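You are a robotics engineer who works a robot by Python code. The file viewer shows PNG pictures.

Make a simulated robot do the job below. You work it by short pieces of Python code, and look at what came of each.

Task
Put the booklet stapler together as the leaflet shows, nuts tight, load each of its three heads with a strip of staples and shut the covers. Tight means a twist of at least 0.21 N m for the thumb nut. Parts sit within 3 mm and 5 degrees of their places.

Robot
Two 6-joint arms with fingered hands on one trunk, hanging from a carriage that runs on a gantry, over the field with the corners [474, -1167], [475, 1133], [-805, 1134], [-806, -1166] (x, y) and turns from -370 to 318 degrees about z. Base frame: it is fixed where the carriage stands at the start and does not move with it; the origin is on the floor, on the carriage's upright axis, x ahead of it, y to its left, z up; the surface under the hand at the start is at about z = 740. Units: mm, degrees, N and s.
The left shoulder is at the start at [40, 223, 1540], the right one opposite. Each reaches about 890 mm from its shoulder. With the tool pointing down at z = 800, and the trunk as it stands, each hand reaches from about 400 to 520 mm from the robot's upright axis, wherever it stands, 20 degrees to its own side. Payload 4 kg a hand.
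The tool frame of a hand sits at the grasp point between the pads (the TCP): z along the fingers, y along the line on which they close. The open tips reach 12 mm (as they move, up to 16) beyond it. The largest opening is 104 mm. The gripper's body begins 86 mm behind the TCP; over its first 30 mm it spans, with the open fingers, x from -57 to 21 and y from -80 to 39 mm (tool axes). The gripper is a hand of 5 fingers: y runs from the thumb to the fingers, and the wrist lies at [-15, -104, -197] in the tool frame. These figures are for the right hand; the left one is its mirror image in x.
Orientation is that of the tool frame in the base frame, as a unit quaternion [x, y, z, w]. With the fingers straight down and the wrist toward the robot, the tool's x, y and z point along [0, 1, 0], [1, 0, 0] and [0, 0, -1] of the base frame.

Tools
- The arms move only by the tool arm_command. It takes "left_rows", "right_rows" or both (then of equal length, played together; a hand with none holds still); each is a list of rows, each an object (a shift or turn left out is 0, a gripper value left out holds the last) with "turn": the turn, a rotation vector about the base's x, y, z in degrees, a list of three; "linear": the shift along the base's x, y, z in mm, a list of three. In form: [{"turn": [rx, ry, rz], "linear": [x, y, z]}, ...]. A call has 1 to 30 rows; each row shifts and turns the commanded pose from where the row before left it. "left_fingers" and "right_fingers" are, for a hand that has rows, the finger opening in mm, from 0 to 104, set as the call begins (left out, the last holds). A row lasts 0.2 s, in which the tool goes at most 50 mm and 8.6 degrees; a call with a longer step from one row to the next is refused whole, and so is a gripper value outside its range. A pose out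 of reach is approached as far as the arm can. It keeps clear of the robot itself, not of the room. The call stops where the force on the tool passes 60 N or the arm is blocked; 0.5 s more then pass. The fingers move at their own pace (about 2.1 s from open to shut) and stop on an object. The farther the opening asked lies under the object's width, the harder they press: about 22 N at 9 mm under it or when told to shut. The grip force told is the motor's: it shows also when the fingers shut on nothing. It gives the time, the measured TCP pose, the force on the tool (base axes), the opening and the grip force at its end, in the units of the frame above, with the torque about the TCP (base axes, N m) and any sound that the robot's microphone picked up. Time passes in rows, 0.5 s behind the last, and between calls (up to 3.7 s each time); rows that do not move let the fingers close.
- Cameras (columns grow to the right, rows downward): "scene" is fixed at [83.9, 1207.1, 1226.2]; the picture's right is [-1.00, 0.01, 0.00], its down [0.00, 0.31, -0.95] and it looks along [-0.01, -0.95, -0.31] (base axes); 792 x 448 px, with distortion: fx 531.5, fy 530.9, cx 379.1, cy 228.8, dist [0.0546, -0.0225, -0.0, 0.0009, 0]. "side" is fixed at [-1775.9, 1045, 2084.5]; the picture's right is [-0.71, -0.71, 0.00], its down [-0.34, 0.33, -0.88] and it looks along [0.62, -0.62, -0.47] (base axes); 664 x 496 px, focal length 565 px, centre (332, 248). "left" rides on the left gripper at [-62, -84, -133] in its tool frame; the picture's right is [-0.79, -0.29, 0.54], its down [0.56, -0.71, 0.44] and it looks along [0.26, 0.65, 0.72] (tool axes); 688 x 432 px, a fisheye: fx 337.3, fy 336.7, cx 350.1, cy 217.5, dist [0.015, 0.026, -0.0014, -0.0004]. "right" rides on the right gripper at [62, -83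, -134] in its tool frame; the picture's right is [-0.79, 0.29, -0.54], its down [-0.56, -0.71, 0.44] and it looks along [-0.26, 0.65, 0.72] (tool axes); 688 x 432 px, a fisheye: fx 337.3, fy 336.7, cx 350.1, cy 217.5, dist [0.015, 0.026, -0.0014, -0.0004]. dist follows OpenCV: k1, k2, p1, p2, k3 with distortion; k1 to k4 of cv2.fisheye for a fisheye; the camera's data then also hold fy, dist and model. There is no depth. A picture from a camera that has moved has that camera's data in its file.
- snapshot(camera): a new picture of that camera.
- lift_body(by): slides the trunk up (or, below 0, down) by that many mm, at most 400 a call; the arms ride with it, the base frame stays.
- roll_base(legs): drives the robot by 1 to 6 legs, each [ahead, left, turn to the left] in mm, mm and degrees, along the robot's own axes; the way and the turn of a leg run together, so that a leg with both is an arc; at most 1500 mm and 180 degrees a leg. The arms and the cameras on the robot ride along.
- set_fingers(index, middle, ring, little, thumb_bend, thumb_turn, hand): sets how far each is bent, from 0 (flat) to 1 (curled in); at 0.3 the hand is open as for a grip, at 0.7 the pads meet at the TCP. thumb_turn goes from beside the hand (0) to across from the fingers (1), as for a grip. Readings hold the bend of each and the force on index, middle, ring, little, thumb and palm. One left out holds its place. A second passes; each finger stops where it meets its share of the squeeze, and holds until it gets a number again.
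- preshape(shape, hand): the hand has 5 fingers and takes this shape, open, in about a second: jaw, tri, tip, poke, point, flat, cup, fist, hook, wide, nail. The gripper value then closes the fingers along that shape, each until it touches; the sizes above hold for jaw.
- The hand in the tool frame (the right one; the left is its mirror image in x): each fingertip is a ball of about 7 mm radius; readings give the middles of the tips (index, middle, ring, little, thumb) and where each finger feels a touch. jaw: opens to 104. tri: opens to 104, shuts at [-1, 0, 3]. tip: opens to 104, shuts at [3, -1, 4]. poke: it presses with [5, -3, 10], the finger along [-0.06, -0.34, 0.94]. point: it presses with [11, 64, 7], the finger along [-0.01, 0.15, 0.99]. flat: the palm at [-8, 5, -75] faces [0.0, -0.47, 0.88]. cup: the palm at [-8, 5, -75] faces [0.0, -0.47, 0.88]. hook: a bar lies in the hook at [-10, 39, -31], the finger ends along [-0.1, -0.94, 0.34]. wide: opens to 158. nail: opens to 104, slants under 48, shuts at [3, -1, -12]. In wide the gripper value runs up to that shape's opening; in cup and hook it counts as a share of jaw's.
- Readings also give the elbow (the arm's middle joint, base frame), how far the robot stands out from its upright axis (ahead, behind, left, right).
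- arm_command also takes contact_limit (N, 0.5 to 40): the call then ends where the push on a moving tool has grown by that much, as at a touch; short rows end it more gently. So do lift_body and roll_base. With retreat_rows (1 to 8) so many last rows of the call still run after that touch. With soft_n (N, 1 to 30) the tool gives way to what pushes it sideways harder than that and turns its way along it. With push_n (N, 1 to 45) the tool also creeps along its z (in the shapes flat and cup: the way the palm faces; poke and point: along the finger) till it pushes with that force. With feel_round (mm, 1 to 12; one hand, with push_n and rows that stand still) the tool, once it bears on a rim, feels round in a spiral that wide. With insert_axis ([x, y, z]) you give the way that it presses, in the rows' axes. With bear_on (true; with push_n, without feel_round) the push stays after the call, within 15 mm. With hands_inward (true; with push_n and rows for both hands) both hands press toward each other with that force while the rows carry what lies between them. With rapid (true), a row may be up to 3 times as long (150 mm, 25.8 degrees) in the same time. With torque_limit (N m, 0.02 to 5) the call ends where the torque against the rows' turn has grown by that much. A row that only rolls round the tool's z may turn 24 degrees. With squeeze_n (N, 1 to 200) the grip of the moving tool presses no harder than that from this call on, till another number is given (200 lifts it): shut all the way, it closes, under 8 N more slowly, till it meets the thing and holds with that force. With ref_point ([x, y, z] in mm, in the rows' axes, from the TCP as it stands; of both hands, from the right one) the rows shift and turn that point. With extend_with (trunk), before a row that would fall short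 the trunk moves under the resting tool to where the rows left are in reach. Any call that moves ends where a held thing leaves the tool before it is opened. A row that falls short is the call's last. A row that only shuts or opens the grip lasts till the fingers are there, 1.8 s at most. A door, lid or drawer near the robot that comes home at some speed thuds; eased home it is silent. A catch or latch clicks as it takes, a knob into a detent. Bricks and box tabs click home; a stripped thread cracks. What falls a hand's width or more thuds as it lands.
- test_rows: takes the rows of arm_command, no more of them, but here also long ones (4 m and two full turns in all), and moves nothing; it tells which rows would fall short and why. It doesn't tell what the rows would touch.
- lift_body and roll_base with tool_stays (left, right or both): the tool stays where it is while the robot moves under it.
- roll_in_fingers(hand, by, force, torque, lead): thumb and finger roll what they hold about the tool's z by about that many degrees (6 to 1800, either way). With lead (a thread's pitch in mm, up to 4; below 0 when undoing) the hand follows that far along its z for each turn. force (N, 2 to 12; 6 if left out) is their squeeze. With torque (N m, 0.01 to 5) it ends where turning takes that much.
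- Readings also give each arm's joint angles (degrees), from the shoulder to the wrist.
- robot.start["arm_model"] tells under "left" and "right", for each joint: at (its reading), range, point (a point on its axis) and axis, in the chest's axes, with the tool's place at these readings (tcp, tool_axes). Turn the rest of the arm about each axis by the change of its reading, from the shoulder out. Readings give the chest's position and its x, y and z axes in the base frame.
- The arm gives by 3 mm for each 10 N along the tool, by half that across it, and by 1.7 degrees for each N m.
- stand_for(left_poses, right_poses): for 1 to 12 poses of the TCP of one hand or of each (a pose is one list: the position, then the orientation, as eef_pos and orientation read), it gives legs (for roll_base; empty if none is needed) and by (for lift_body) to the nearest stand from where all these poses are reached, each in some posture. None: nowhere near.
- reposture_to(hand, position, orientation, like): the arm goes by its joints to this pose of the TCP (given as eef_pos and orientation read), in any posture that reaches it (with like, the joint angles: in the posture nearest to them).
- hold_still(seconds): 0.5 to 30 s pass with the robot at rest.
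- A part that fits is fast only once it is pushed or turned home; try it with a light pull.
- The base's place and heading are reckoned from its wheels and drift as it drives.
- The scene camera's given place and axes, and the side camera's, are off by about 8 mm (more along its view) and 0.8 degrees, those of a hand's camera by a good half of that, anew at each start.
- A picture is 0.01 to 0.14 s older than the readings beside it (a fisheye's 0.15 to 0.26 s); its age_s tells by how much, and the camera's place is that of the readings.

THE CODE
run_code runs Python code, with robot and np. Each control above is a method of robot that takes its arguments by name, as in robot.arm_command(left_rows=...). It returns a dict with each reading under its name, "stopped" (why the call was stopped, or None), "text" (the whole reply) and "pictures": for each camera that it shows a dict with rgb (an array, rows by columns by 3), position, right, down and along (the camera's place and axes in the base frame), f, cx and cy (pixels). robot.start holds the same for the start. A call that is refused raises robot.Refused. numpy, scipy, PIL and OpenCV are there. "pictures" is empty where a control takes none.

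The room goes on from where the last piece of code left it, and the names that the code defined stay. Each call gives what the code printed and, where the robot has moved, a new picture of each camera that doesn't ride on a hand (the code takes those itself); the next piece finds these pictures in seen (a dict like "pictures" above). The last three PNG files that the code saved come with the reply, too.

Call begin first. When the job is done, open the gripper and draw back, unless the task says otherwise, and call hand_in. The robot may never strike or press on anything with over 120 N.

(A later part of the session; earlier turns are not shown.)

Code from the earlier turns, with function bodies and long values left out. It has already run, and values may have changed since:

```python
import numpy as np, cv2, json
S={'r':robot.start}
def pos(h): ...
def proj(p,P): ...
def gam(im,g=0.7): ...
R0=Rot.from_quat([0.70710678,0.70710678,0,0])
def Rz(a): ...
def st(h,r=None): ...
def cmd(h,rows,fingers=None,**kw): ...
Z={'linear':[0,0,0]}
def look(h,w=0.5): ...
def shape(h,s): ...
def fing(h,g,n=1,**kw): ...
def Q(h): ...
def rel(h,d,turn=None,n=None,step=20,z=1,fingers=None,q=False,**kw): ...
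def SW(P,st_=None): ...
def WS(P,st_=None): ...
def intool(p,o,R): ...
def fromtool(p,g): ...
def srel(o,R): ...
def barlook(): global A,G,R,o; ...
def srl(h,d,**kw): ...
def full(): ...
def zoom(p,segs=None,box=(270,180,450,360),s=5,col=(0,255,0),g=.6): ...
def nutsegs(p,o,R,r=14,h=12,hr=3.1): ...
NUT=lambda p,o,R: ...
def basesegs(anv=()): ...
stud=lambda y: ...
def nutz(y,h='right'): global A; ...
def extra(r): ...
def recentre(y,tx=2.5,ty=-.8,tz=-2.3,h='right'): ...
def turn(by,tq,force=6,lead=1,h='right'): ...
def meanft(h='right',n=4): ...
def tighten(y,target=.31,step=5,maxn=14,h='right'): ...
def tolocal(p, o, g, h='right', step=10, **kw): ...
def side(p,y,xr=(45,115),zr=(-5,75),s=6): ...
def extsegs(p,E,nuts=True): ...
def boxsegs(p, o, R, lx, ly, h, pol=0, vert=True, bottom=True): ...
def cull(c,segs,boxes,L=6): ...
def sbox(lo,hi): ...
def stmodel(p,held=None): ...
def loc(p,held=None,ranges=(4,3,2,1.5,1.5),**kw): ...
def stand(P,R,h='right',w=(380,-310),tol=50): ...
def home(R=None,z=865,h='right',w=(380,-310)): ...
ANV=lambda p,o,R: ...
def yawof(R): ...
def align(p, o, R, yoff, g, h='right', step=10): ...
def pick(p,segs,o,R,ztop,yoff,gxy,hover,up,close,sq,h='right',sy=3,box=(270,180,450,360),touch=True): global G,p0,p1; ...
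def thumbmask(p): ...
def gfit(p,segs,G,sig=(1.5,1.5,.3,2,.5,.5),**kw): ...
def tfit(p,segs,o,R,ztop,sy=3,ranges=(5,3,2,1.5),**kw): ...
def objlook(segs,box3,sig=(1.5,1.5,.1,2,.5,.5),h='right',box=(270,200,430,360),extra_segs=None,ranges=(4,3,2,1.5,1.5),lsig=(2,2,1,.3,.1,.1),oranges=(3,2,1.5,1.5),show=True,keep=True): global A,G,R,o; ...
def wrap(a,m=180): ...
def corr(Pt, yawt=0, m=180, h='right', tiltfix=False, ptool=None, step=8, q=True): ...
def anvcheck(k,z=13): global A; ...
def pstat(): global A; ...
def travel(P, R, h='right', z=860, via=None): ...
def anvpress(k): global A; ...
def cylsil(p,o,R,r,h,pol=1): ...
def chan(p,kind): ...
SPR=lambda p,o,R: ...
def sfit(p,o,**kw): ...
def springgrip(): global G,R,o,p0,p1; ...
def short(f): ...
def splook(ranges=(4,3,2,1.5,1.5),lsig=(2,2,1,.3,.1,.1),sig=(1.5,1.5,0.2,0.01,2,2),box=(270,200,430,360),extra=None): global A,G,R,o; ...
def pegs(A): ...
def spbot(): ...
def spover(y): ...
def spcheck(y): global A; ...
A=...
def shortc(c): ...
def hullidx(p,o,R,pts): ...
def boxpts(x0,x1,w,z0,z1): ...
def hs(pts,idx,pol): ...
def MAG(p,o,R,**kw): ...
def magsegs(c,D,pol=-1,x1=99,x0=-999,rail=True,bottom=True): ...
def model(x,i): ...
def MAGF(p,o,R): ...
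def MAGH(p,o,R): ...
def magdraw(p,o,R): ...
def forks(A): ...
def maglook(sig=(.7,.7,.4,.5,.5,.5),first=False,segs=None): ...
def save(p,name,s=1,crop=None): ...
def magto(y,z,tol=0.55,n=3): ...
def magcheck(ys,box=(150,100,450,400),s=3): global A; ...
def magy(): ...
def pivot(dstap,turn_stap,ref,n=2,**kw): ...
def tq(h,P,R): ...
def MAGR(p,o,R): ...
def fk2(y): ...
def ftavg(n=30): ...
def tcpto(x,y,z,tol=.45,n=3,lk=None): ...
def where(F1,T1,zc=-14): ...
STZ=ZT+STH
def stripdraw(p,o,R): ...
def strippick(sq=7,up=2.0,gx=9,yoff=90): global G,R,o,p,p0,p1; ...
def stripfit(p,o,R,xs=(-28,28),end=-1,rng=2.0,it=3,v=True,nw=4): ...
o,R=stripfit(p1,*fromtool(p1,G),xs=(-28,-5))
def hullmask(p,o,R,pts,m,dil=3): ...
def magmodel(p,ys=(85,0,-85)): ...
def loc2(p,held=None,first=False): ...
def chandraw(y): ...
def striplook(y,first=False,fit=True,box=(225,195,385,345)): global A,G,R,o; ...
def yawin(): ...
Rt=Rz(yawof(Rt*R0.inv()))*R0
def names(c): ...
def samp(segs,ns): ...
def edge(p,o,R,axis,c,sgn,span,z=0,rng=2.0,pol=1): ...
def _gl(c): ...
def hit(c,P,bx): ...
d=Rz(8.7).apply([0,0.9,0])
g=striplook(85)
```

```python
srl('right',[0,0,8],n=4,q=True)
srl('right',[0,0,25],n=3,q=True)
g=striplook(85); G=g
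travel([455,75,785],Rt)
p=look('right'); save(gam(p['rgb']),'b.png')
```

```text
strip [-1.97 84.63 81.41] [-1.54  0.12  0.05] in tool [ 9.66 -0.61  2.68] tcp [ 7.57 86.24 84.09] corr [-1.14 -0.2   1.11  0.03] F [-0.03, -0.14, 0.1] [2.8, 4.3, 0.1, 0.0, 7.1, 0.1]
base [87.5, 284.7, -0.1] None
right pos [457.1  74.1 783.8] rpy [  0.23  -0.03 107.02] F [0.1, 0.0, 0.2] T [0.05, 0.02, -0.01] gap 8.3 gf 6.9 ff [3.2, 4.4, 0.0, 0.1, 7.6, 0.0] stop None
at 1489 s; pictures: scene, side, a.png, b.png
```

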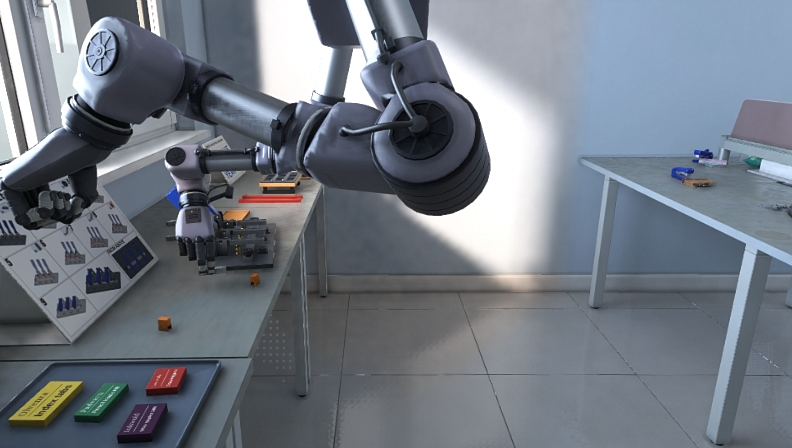

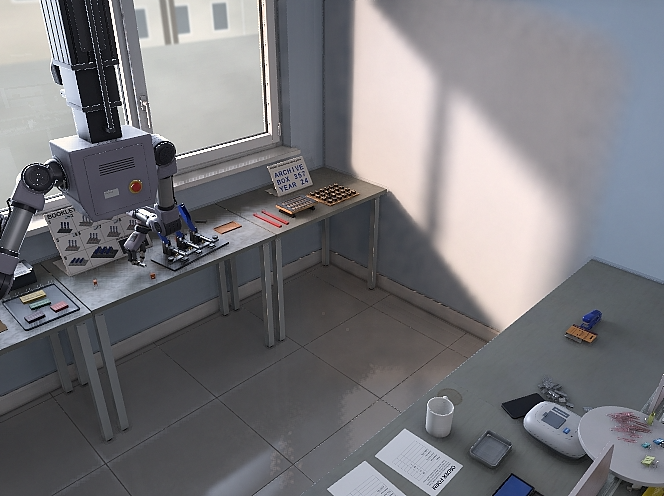

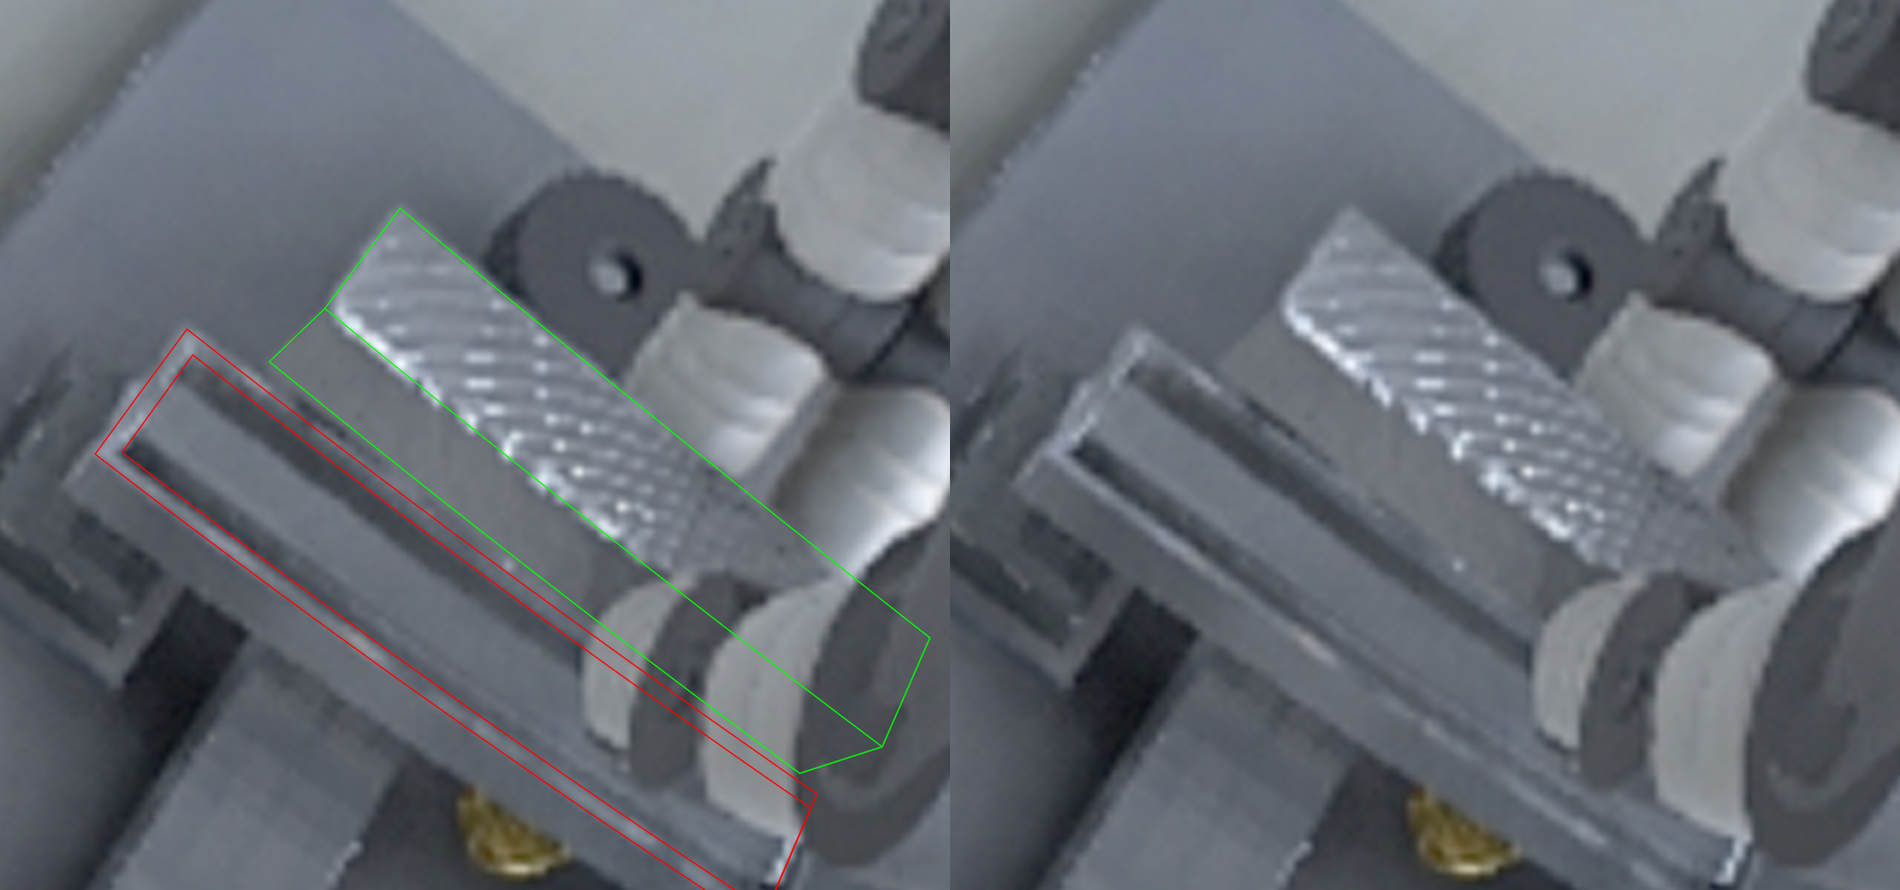

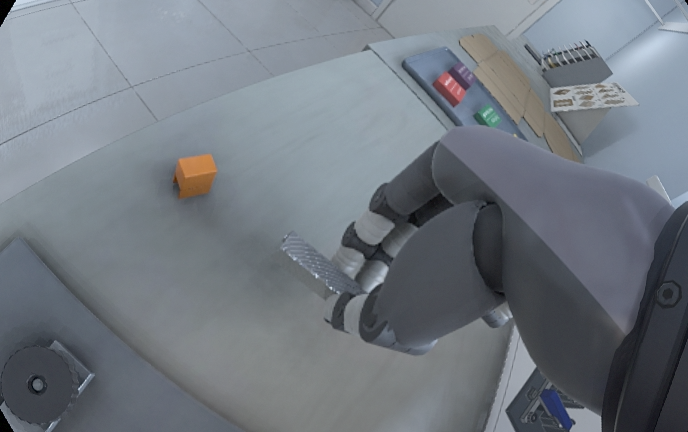

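```python
rel('right',[0,0,-22],n=4,q=True)
rel('right',[0,0,-12],n=10,contact_limit=1.5)
zc=pos('right')[2]; assert S['r']['stopped'] and zc<757
fing('right',22,n=4)
p=look('right'); o,R=fromtool(p,G); o[2]=STZ; o,R=stripfit(p,o,R,xs=(-28,-2)); print('down',intool(p,o,R)[0],pos('right'))
rel('right',[0,0,3.5],n=2,q=True)
p=look('right'); o,R=stripfit(p,o,R,xs=(-28,-2)); print('up',intool(p,o,R)[0],pos('right'))
a=zoom(p,stripdraw(p,o,R),box=(250,205,390,335),s=4)
fing('right',0,n=5,squeeze_n=6); st('right')
p0=look('right'); o,R=stripfit(p0,o,R,xs=(-28,-5),rng=2.5); G=intool(p0,o,R); print('gripped',G[0],yawof(R),p0['tips'])
b=zoom(p0,stripdraw(p0,o,R),box=(250,205,390,335),s=4)
rel('right',[0,0,6],n=4)
robot.hold_still(seconds=3)
p1=look('right'); o,R=stripfit(p1,*fromtool(p1,G),xs=(-28,-5)); print('lifted',intool(p1,o,R)[0],yawof(R))
save(np.hstack([a,b,zoom(p1,stripdraw(p1,o,R),box=(250,205,390,335),s=4)]),'a.png')
```

```text
>> stopped in row 8 (right hand): the force on the tool changed by as much as was asked; the commanded pose now lies on the row's line, as far along as the tool got
right pos [457.7  75.6 753.8] rpy [  0.23  -0.03 107.02] F [-0.2, -0.6, 1.5] T [0.01, -0.01, 0.02] gap 8.4 gf 7.2 ff [3.2, 4.3, 0.1, 0.1, 7.7, 0.1] stop stopped in row 8 (right hand): the force on the tool changed by as much as was asked; the commanded pose now lies on the row's line, as far along as the tool got
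   widths [12.5 12.6 12.5 12.7] res [ 0.02 -0.03  0.01  0.  ] grad [65. 71. 47. 36.] [33. 48. 50. 55.] 67
down [ 9.5  -1.03  2.34] [456.4  74.8 753.5]
   widths [12.7 12.5 12.2 12.8] res [-0.07  0.02  0.17 -0.12] grad [74. 56. 32. 39.] [35. 37. 40. 47.] 63
up [ 8.7  -1.39  5.55] [456.4  74.7 756.7]
right pos [456.4  75.9 757.4] rpy [  0.24   0.08 107.02] F [0.9, 0.1, 0.6] T [-0.02, -0.02, 0.05] gap 7.9 gf 5.8 ff [3.5, 2.0, 0.1, 0.0, 5.7, 0.1] stop None
   widths [12.4 12.1 12.5 12.5] res [-0.06  0.28 -0.02 -0.02] grad [52. 37. 54. 79.] [43. 41. 45. 51.] 74
gripped [ 8.54 -2.66  6.26] 16.023490280447334 [[6.1, 8.3, 4.2], [-10.3, 9.0, 4.1], [-26.9, -5.6, -65.3], [-42.5, -7.6, -70.1], [-0.7, -14.5, 3.3]]
right pos [455.8  76.9 764. ] rpy [  0.23  -0.03 107.02] F [-0.4, -0.7, -0.6] T [0.01, 0.0, -0.02] gap 4.8 gf 6.2 ff [0.1, 1.1, 0.0, 0.1, 1.9, 0.0] stop None
   widths [13.2 13.2 11.9 13.2] res [ 0.34 -0.67  0.32  0.01] grad [12.  4. 13. 36.] [-1. -2.  9. 26.] 16
lifted [11.   -9.05  6.31] -4.348299249278169
at 1503 s; pictures: scene, side, a.png
```

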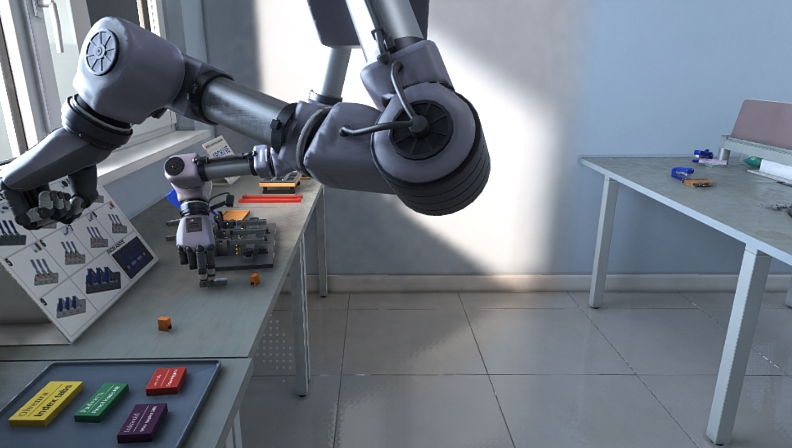

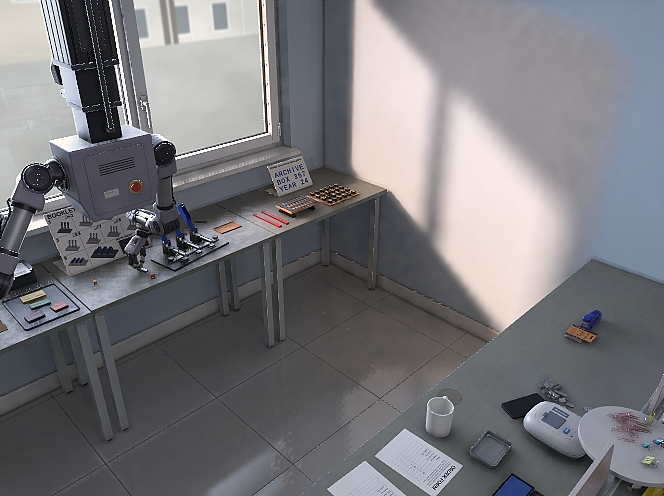

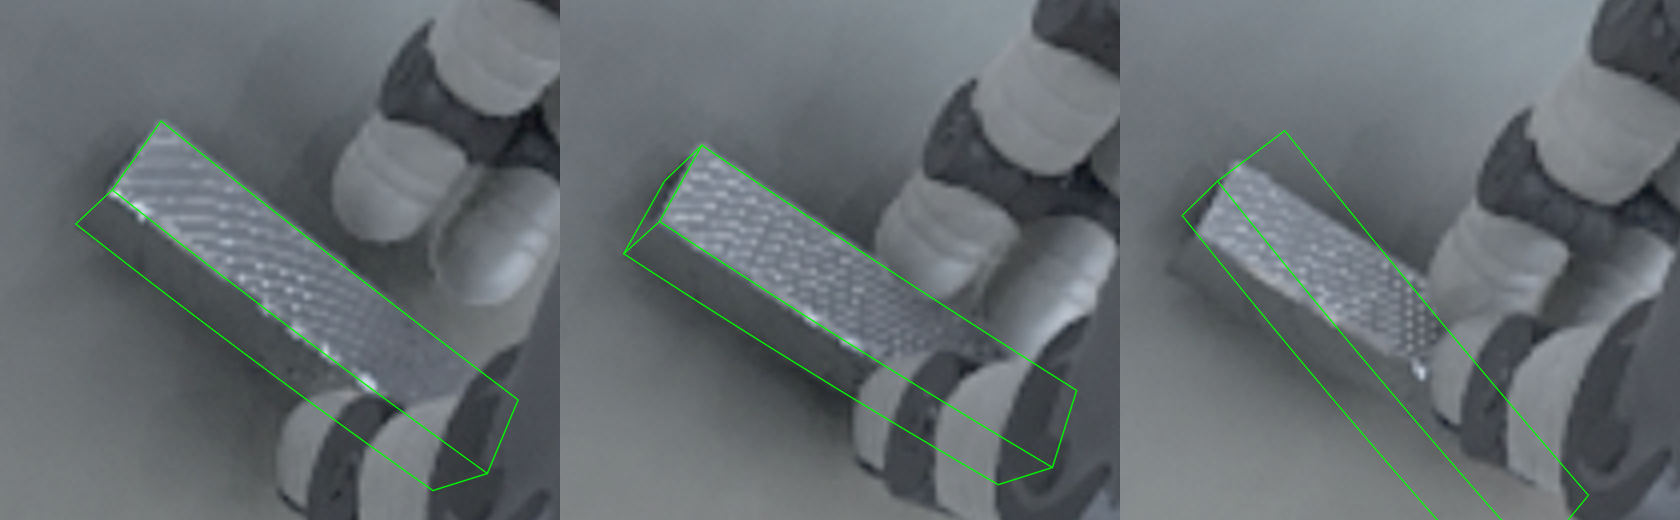

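```python
fing('right',22,n=3)
rel('right',[0,0,40],n=4,q=True)
shape('right','nail')
ims=[]
for gp in (26,12):
    fing('right',gp,n=6); p=look('right'); print(gp,S['r']['right_finger_gap'],p['tips']); ims.append(zoom(p,None,box=(260,200,420,350),s=5))
sc=robot.snapshot(camera='scene')['pictures']['scene']
uv=proj(sc,pos('right'))[0].astype(int); print(uv)
ims.append(cv2.resize(gam(sc['rgb'])[uv[1]-45:uv[1]+30,uv[0]-30:uv[0]+30],(600,750),interpolation=cv2.INTER_CUBIC))
save(np.hstack(ims),'a.png')
```

```text
26 26.2 [[8.2, 19.2, -10.7], [-9.9, -4.6, -47.2], [-26.2, -6.7, -55.4], [-41.3, -9.8, -62.8], [1.3, -20.8, -13.1]]
12 12.3 [[7.7, 12.1, -12.6], [-9.9, -4.6, -47.2], [-26.2, -6.7, -55.4], [-41.3, -9.8, -62.8], [1.4, -13.5, -13.0]]
[208 251]
at 1514 s; pictures: scene, side, a.png
```

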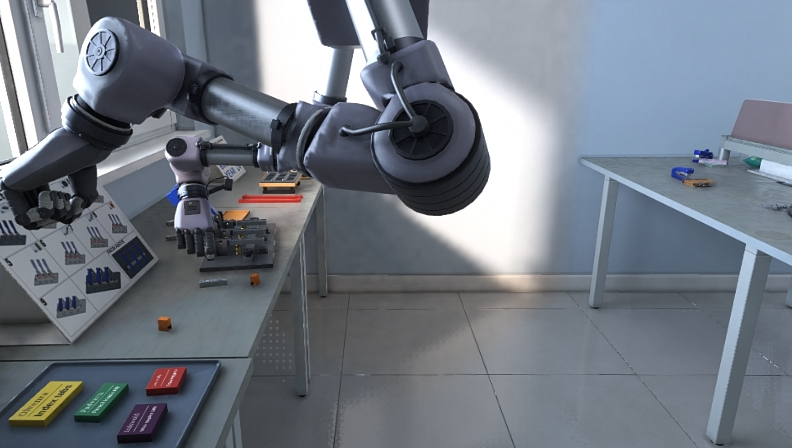

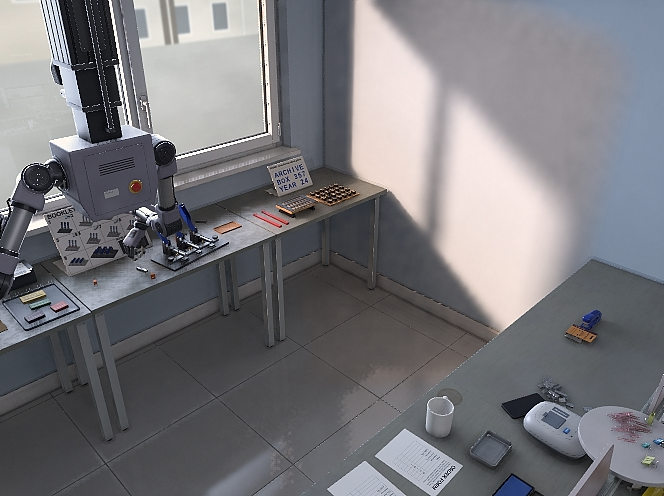

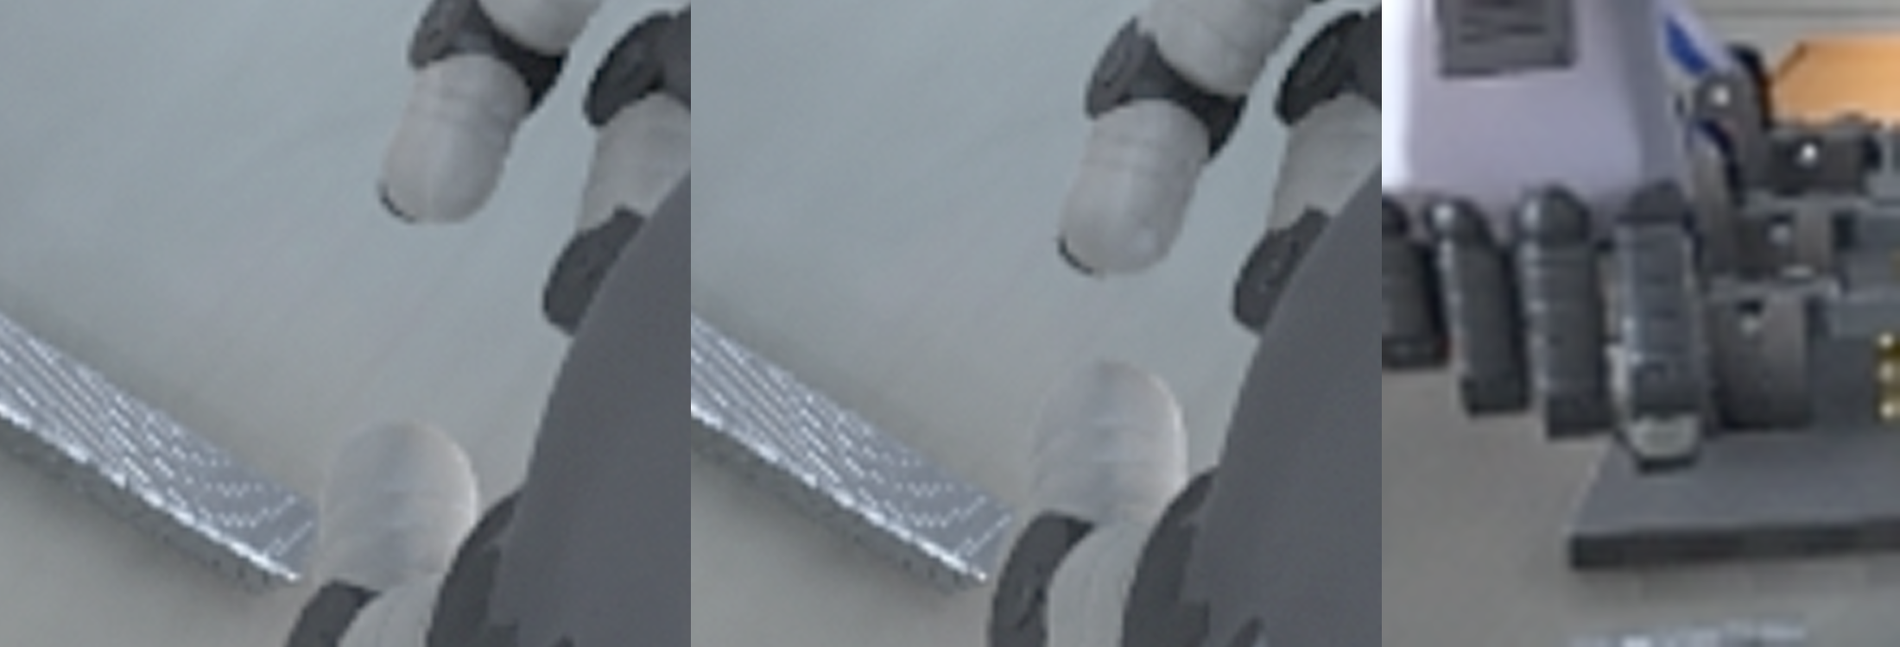

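```python
shape('right','tri'); fing('right',26,n=5)
p=look('right'); o=np.array([447.5,71,STZ]); R=Rz(16)
o,R=stripfit(p,o,R,xs=(-28,15),rng=4,it=4); print(o,yawof(R),intool(p,o,R)[0])
save(zoom(p,stripdraw(p,o,R),box=(230,205,390,345),s=4),'b.png')
def stripgrip(zt=4.2,sq=6,gx=8,hold=10):
    global p,o,R,G,p0,p1
    align(p,o,R,93,[gx,-1.6,16])
    p=look('right'); o,R=stripfit(p,o,R,xs=(-28,5),rng=3); g=intool(p,o,R)[0]; print('hover',o,yawof(R),g)
    assert np.hypot(g[0]-gx,g[1]+1.6)<3.5
    align(p,o,R,93,[gx,-1.6,g[2]-2])
    dz=pos('right')[2]-748
    r=rel('right',[0,0,-dz],n=int(dz/1.5)+1,z=0,contact_limit=2.0)
    assert r['stopped'] and pos('right')[2]<755.5
    rel('right',[0,0,zt-1.0],n=2,q=True)
    p=look('right'); o,R=stripfit(p,o,R,xs=(-28,3),rng=3); g=intool(p,o,R)[0]; print('open',g)
    a=zoom(p,stripdraw(p,o,R),box=(250,205,390,335),s=3)
    fing('right',0,n=5,squeeze_n=sq); st('right')
    p0=look('right'); o,R=stripfit(p0,o,R,xs=(-28,-5),rng=3,it=4); G=intool(p0,o,R); print('gripped',G[0],yawof(R),p0['tips'])
    b=zoom(p0,stripdraw(p0,o,R),box=(250,205,390,335),s=3)
    rel('right',[0,0,5],n=4)
    p1=look('right'); o,R=stripfit(p1,*fromtool(p1,G),xs=(-28,-5)); print('lifted',intool(p1,o,R)[0],yawof(R))
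    c=zoom(p1,stripdraw(p1,o,R),box=(250,205,390,335),s=3)
    robot.hold_still(seconds=hold)
    p1=look('right'); o,R=stripfit(p1,*fromtool(p1,G),xs=(-28,-5)); print('later',intool(p1,o,R)[0],yawof(R)); st('right')
    save(np.hstack([a,b,c,zoom(p1,stripdraw(p1,o,R),box=(250,205,390,335),s=3)]),'a.png')
```

```text
widths [12.6 12.6 12.7 12.8] res [-0.06  0.07  0.04 -0.14] grad [71. 75. 68. 94.] [31. 24. 20.  4.] 75
[448.18  69.95 751.2 ] 16.31863173642261 [ 8.59 -2.41 52.73]
at 1518 s; pictures: scene, side, b.png
```

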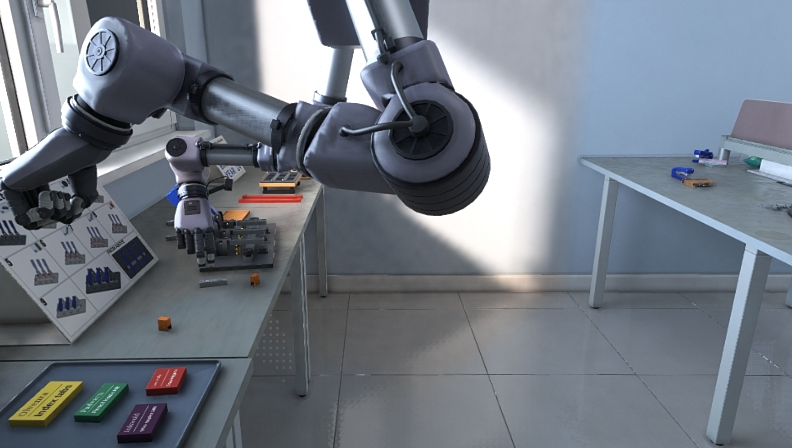

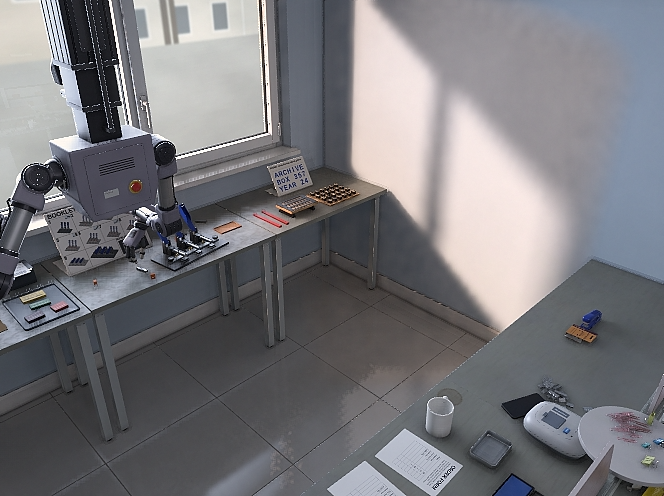

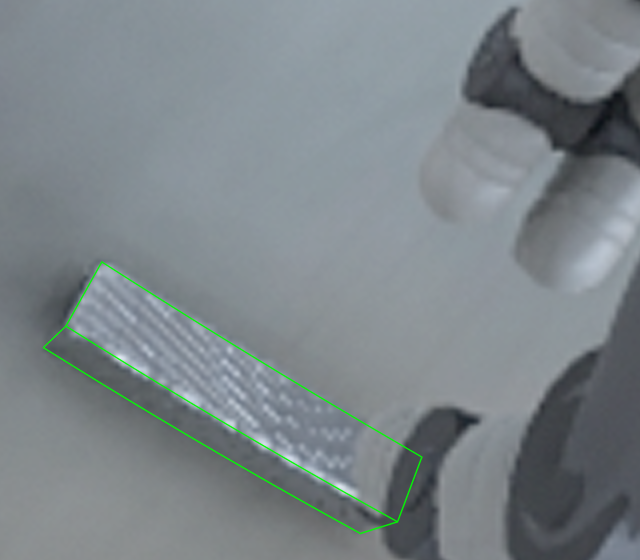

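```python
stripgrip(zt=4.2,gx=6)
```

```text
widths [11.9 12.8 12.6 12.6] res [ 0.43 -0.22 -0.02  0.09] grad [41. 71. 85. 48.] [36. 32. 33. 20.] 78
hover [448.58  69.78 751.2 ] 15.284439141785937 [ 6.69 -1.52 16.3 ]
  >> stopped in row 11 (right hand): the force on the tool changed by as much as was asked; the commanded pose now lies on the row's line, as far along as the tool got
right pos [454.   74.1 751. ] rpy [  0.     0.   108.53] F [-0.1, 1.0, 0.4] T [0.04, 0.01, 0.05] gap 27.3 gf 0.2 ff [0.1, 0.0, 0.0, 0.0, 0.4, 0.0] stop stopped in row 11 (right hand): the force on the tool changed by as much as was asked; the commanded pose now lies on the row's line, as far along as the tool got
   widths [12.5 12.6 12.6 12.8] res [ 0.01 -0.02 -0.    0.01] grad [ 42.  39. 118. 101.] [39. 42. 41. 41.] 82
open [ 6.32 -1.86  3.3 ]
right pos [453.2  75.1 754.5] rpy [  0.     0.   108.53] F [-0.2, 0.0, 0.9] T [0.01, 0.03, 0.02] gap 8.4 gf 5.4 ff [3.0, 2.7, 0.0, 0.0, 5.8, 0.0] stop None
   widths [12.5 12.5 12.5 12.4] res [-0.01  0.    0.02 -0.01] grad [41. 44. 49. 46.] [43. 41. 45. 32.] 73
gripped [ 6.3  -1.45  3.4 ] 14.802286719515974 [[5.7, 10.0, 4.0], [-10.5, 11.2, 3.7], [-27.2, -6.3, -64.9], [-42.9, -8.2, -69.6], [0.2, -13.6, 2.7]]
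right pos [452.4  74.8 760.4] rpy [  0.     0.   108.53] F [0.6, 0.0, -1.0] T [-0.02, -0.01, 0.01] gap 8.4 gf 6.4 ff [3.0, 2.8, 0.0, 0.0, 5.8, 0.0] stop None
   widths [12.5 12.5 12.6 12.4] res [-0.01 -0.    0.05 -0.03] grad [81. 48. 39. 40.] [41. 48. 46. 31.] 70
lifted [ 6.41 -1.59  3.4 ] 14.75246430254808
   widths [12.3 11.9 11.9 12.3] res [-0.18  0.41  0.7  -0.22] grad [62. 23. 33. 74.] [36. 37. 32. 28.] 55
later [ 6.19 -1.33  3.4 ] 15.30689837854981
right pos [452.4  74.7 760.2] rpy [  0.     0.   108.53] F [0.3, 0.5, 0.0] T [0.0, 0.02, 0.03] gap 9.5 gf 6.2 ff [3.0, 2.7, 0.1, 0.0, 5.6, 0.0] stop None
at 1539 s; pictures: scene, side, a.png
```

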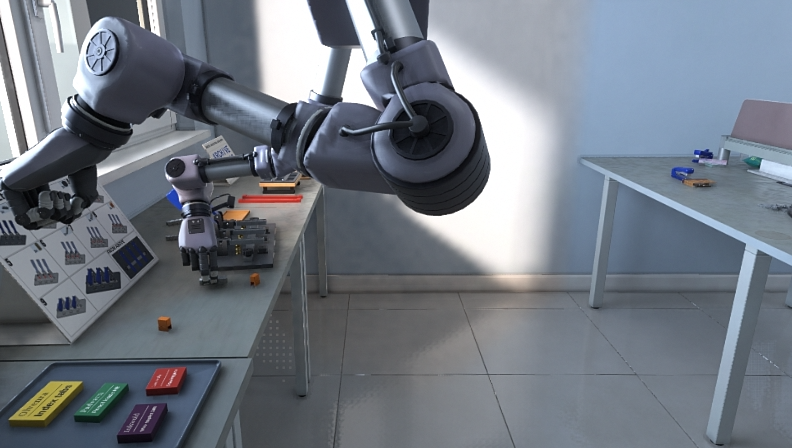

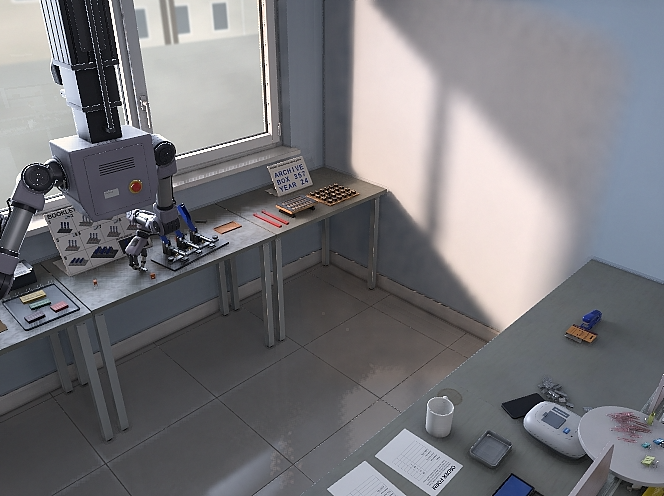

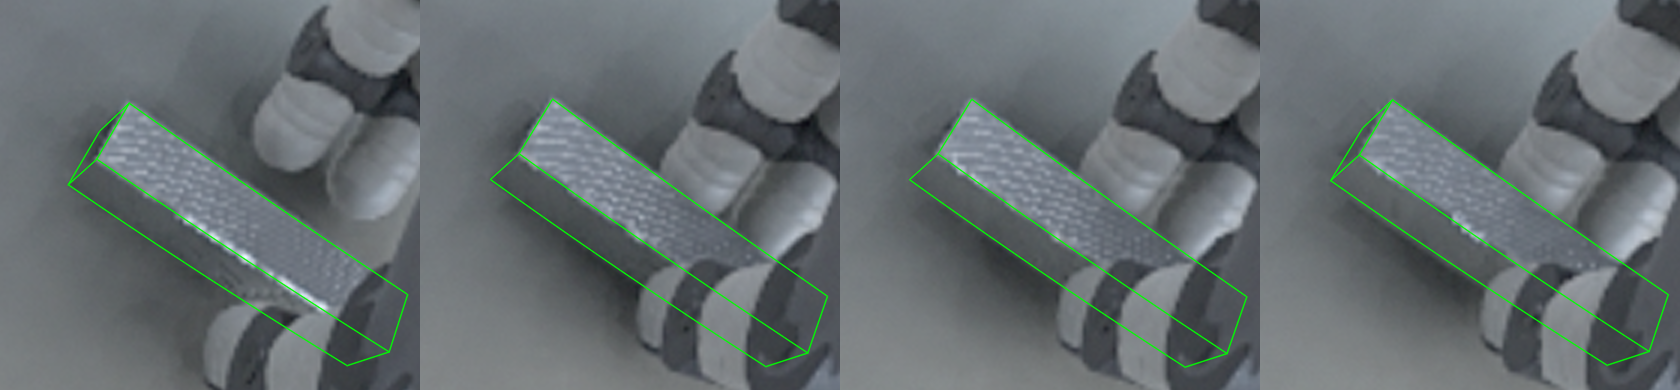

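```python
def stripover(y,x=-3.0):
    global G,Rt
    Rt=Rz(yawof(Rz(8.7)*G[1].inv()*R0.inv()))*R0
    travel(SW([x,y,76])-Rt.apply(G[0]),Rt)
    g=striplook(y,first=True); G=g
    corr([x,y,53.5],0,360); g=striplook(y)
    for i in range(3):
        t=WS(o); yw=srel(o,R)[1][0]
        if abs(t[1]-y)<.5 and abs(yw)<.7 and abs(t[0]-x)<1.2: break
        corr([x,y,t[2]],0,360); g=striplook(y)
    G=g
rel('right',[0,0,25],n=4,q=True)
stripover(85)
```

```text
base [88.5, 107.9, 0.5] None
right pos [ 410.9 -104.4  828.1] rpy [ -0.35  -0.08 102.4 ] F [0.4, -0.2, -0.1] T [0.02, 0.0, 0.03] gap 9.8 gf 5.8 ff [2.9, 2.5, 0.1, 0.1, 5.4, 0.1] stop None
strip [ 0.95 86.71 74.83] [ 0.64 -0.4  -0.19] in tool [ 6.01 -1.68  3.4 ] tcp [ 6.81 88.8  78.26] corr [-1.5  -0.7  -1.16 -0.15] F [-0.05, -0.23, 0.43] [2.9, 2.5, 0.0, 0.0, 5.5, 0.0]
strip [-4.95 84.66 53.87] [ 0.36 -0.22 -0.02] in tool [ 6.11 -1.54  3.4 ] tcp [ 1.05 86.54 57.29] corr [-0.54 -0.8  -0.59 -0.03] F [0.15, 0.1, -0.76] [2.9, 2.5, 0.0, 0.0, 5.4, 0.0]
strip [-2.86 85.5  54.03] [ 0.56 -0.27 -0.02] in tool [ 6.1  -1.47  3.4 ] tcp [ 3.13 87.31 57.46] corr [-1.39  0.42  1.15 -0.07] F [-0.14, 0.13, -0.07] [2.8, 2.6, 0.0, 0.0, 5.5, 0.1]
at 1549 s; pictures: scene, side, a.png
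```

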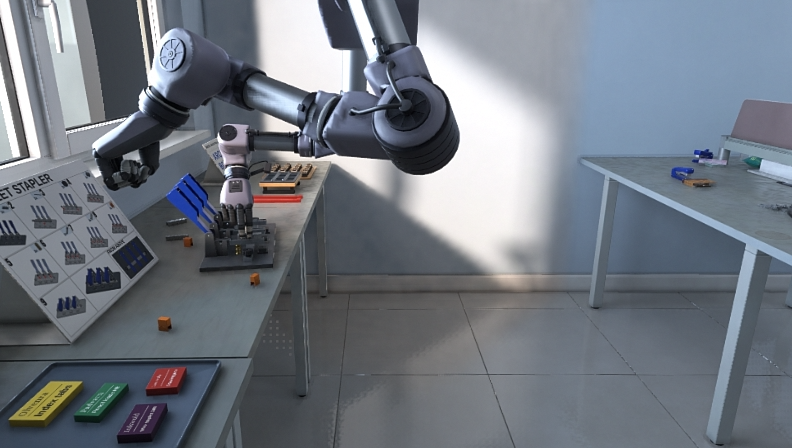

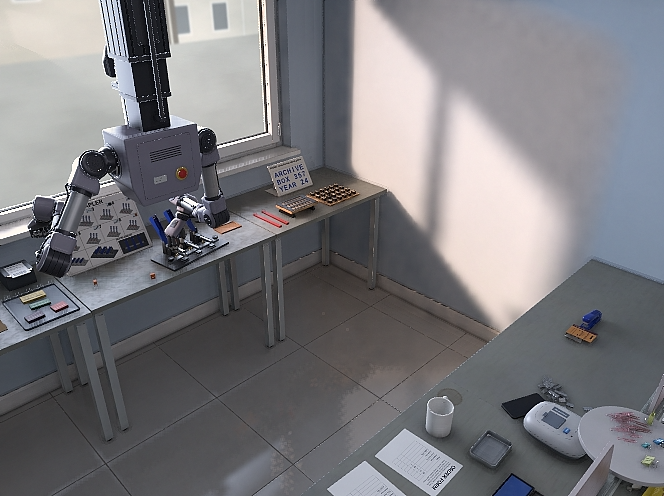

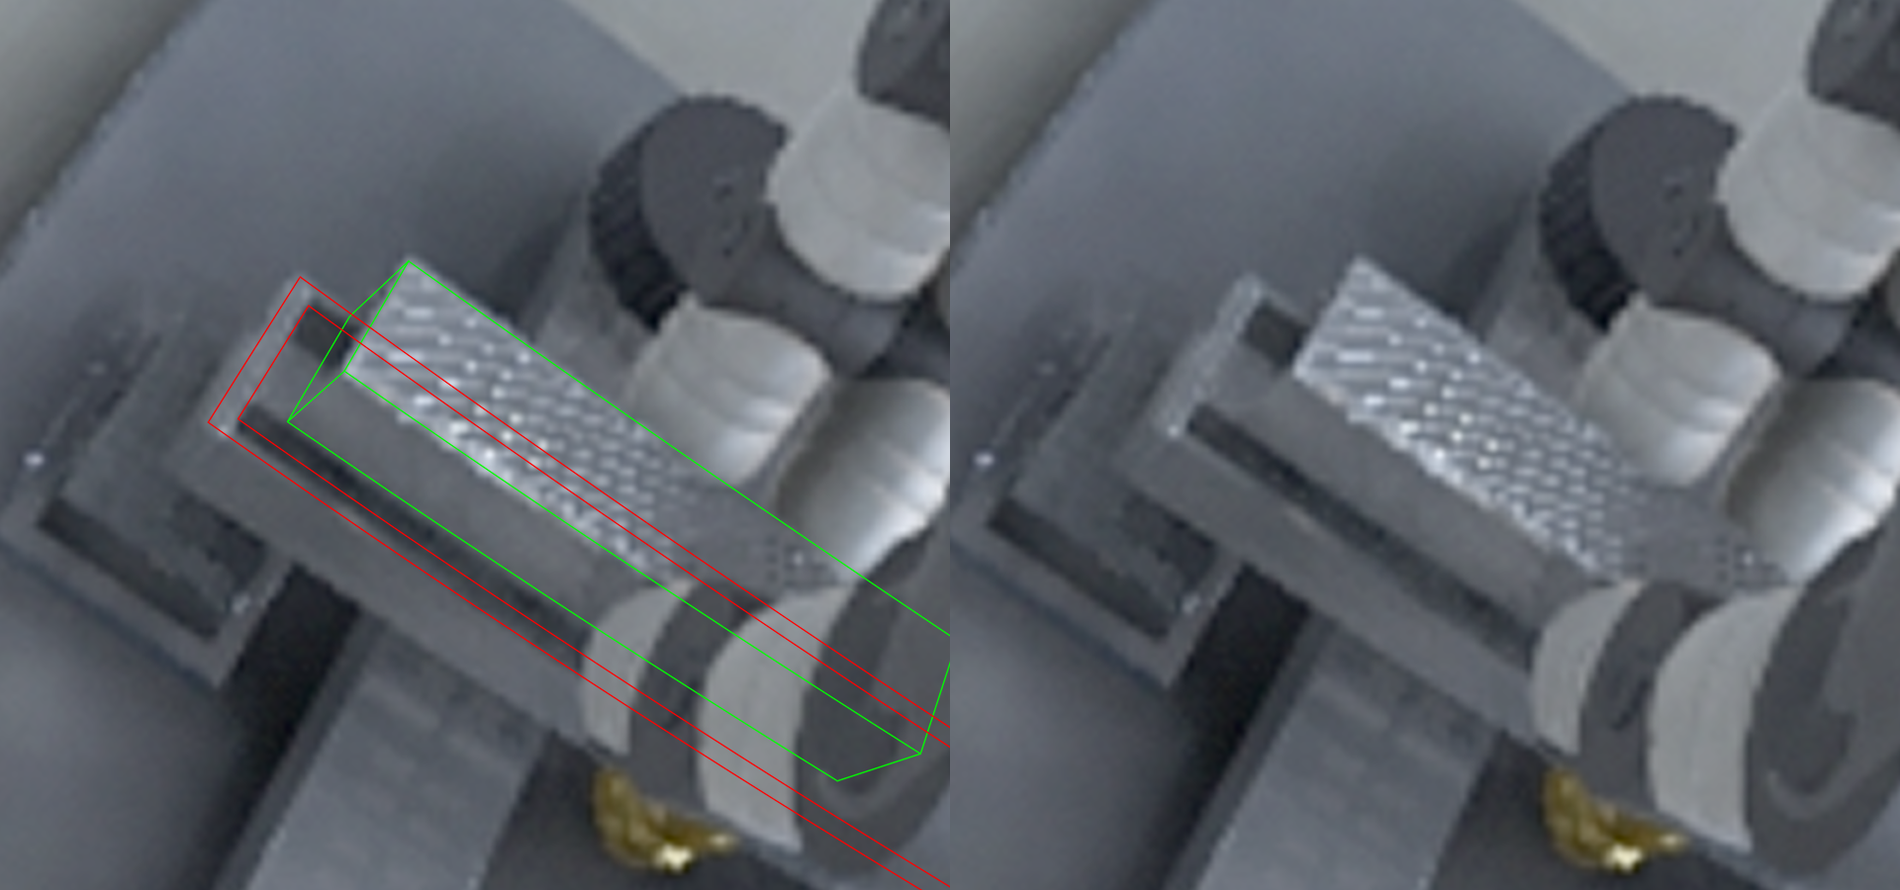

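```python
srl('right',[0,-0.4,-10],n=12,contact_limit=1.5)
g=striplook(85); print(A['tips'], S['r']['right_touches'] if 'right_touches' in S['r'] else [k for k in S['r'] if 'touch' in k])
```

```text
>> stopped in row 13 (right hand): the force on the tool changed by as much as was asked; the commanded pose now lies on the row's line, as far along as the tool got
right pos [ 409.1 -107.5  799.5] rpy [ -0.23   0.02 101.82] F [-0.6, 0.0, 0.9] T [0.01, 0.01, 0.01] gap 8.3 gf 6.5 ff [2.9, 3.3, 0.0, 0.0, 5.7, 0.0] stop stopped in row 13 (right hand): the force on the tool changed by as much as was asked; the commanded pose now lies on the row's line, as far along as the tool got
strip [-1.96 85.19 44.5 ] [ 0.27 -0.39  0.34] in tool [ 6.1  -1.53  3.4 ] tcp [ 4.03 87.02 47.96] corr [-0.62 -1.93  0.56  0.11] F [0.16, 0.16, 1.18] [2.9, 3.3, 0.0, 0.1, 5.7, 0.0]
[[5.7, 10.0, 4.0], [-9.8, 9.8, 4.3], [-26.7, -5.1, -65.6], [-42.7, -7.4, -71.3], [-0.9, -13.8, 3.0]] ['right_touch']
at 1552 s; pictures: scene, side, a.png
```

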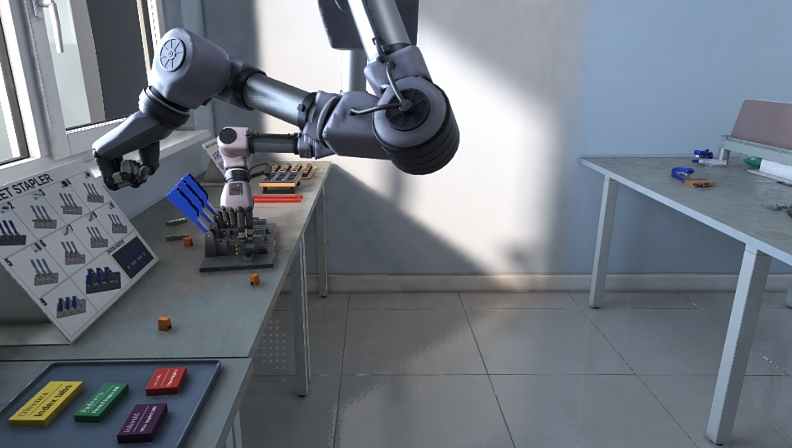

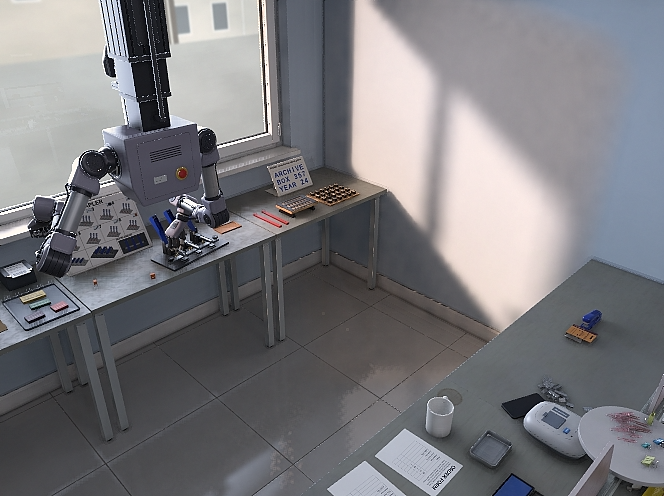

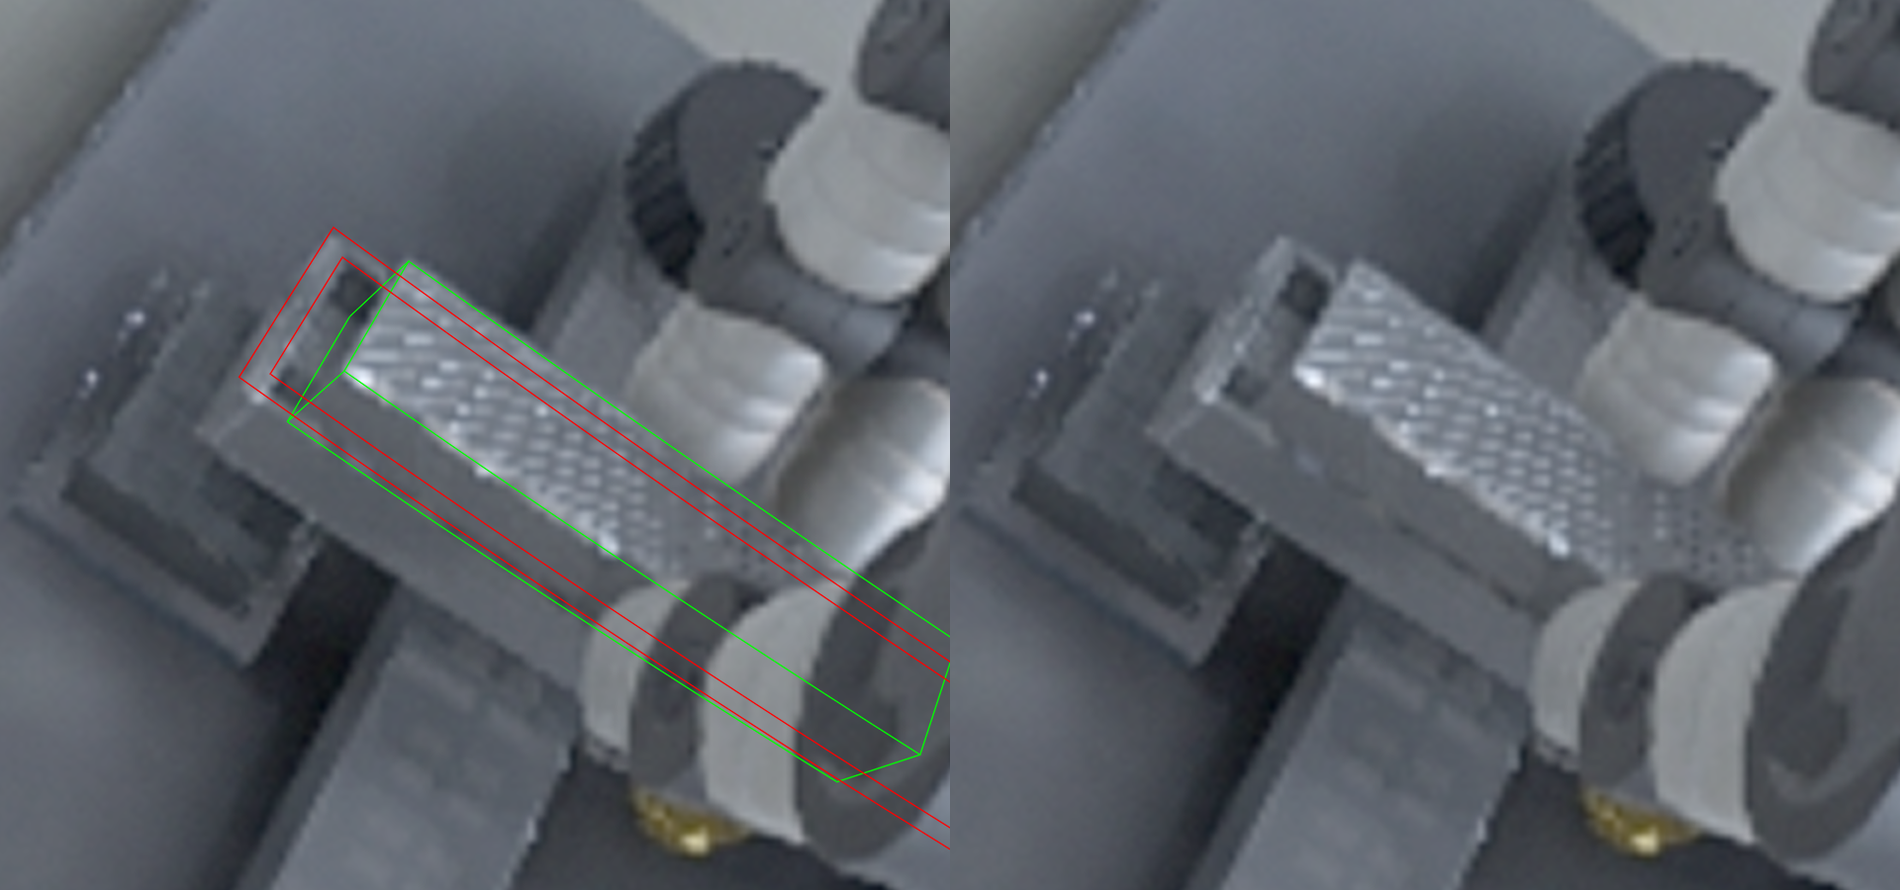

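```python
print(S['r']['right_touch'])
srl('right',[0,0,1],n=1,q=True)
srl('right',[-7,0,0],n=10,contact_limit=1.5)
g=striplook(85)
```

```text
[[6.2, 4.3, 3.4], [-10.2, 5.1, 5.8], None, None, [-0.2, -7.6, 3.2]]
  >> stopped in row 9 (right hand): the force on the tool changed by as much as was asked; the commanded pose now lies on the row's line, as far along as the tool got
right pos [ 404.6 -107.4  802.6] rpy [ -0.23   0.02 101.82] F [0.9, -1.0, 0.0] T [-0.02, -0.01, 0.01] gap 8.0 gf 5.9 ff [3.1, 2.5, 0.1, 0.1, 5.5, 0.0] stop stopped in row 9 (right hand): the force on the tool changed by as much as was asked; the commanded pose now lies on the row's line, as far along as the tool got
strip [-6.55 83.89 48.03] [ 0.74 -0.24 -0.03] in tool [ 6.   -1.45  3.4 ] tcp [-0.66 85.66 51.45] corr [-0.69  0.12  0.15 -0.05] F [0.69, 0.48, -0.18] [3.0, 2.5, 0.0, 0.0, 5.5, 0.1]
at 1556 s; pictures: scene, side, a.png
```

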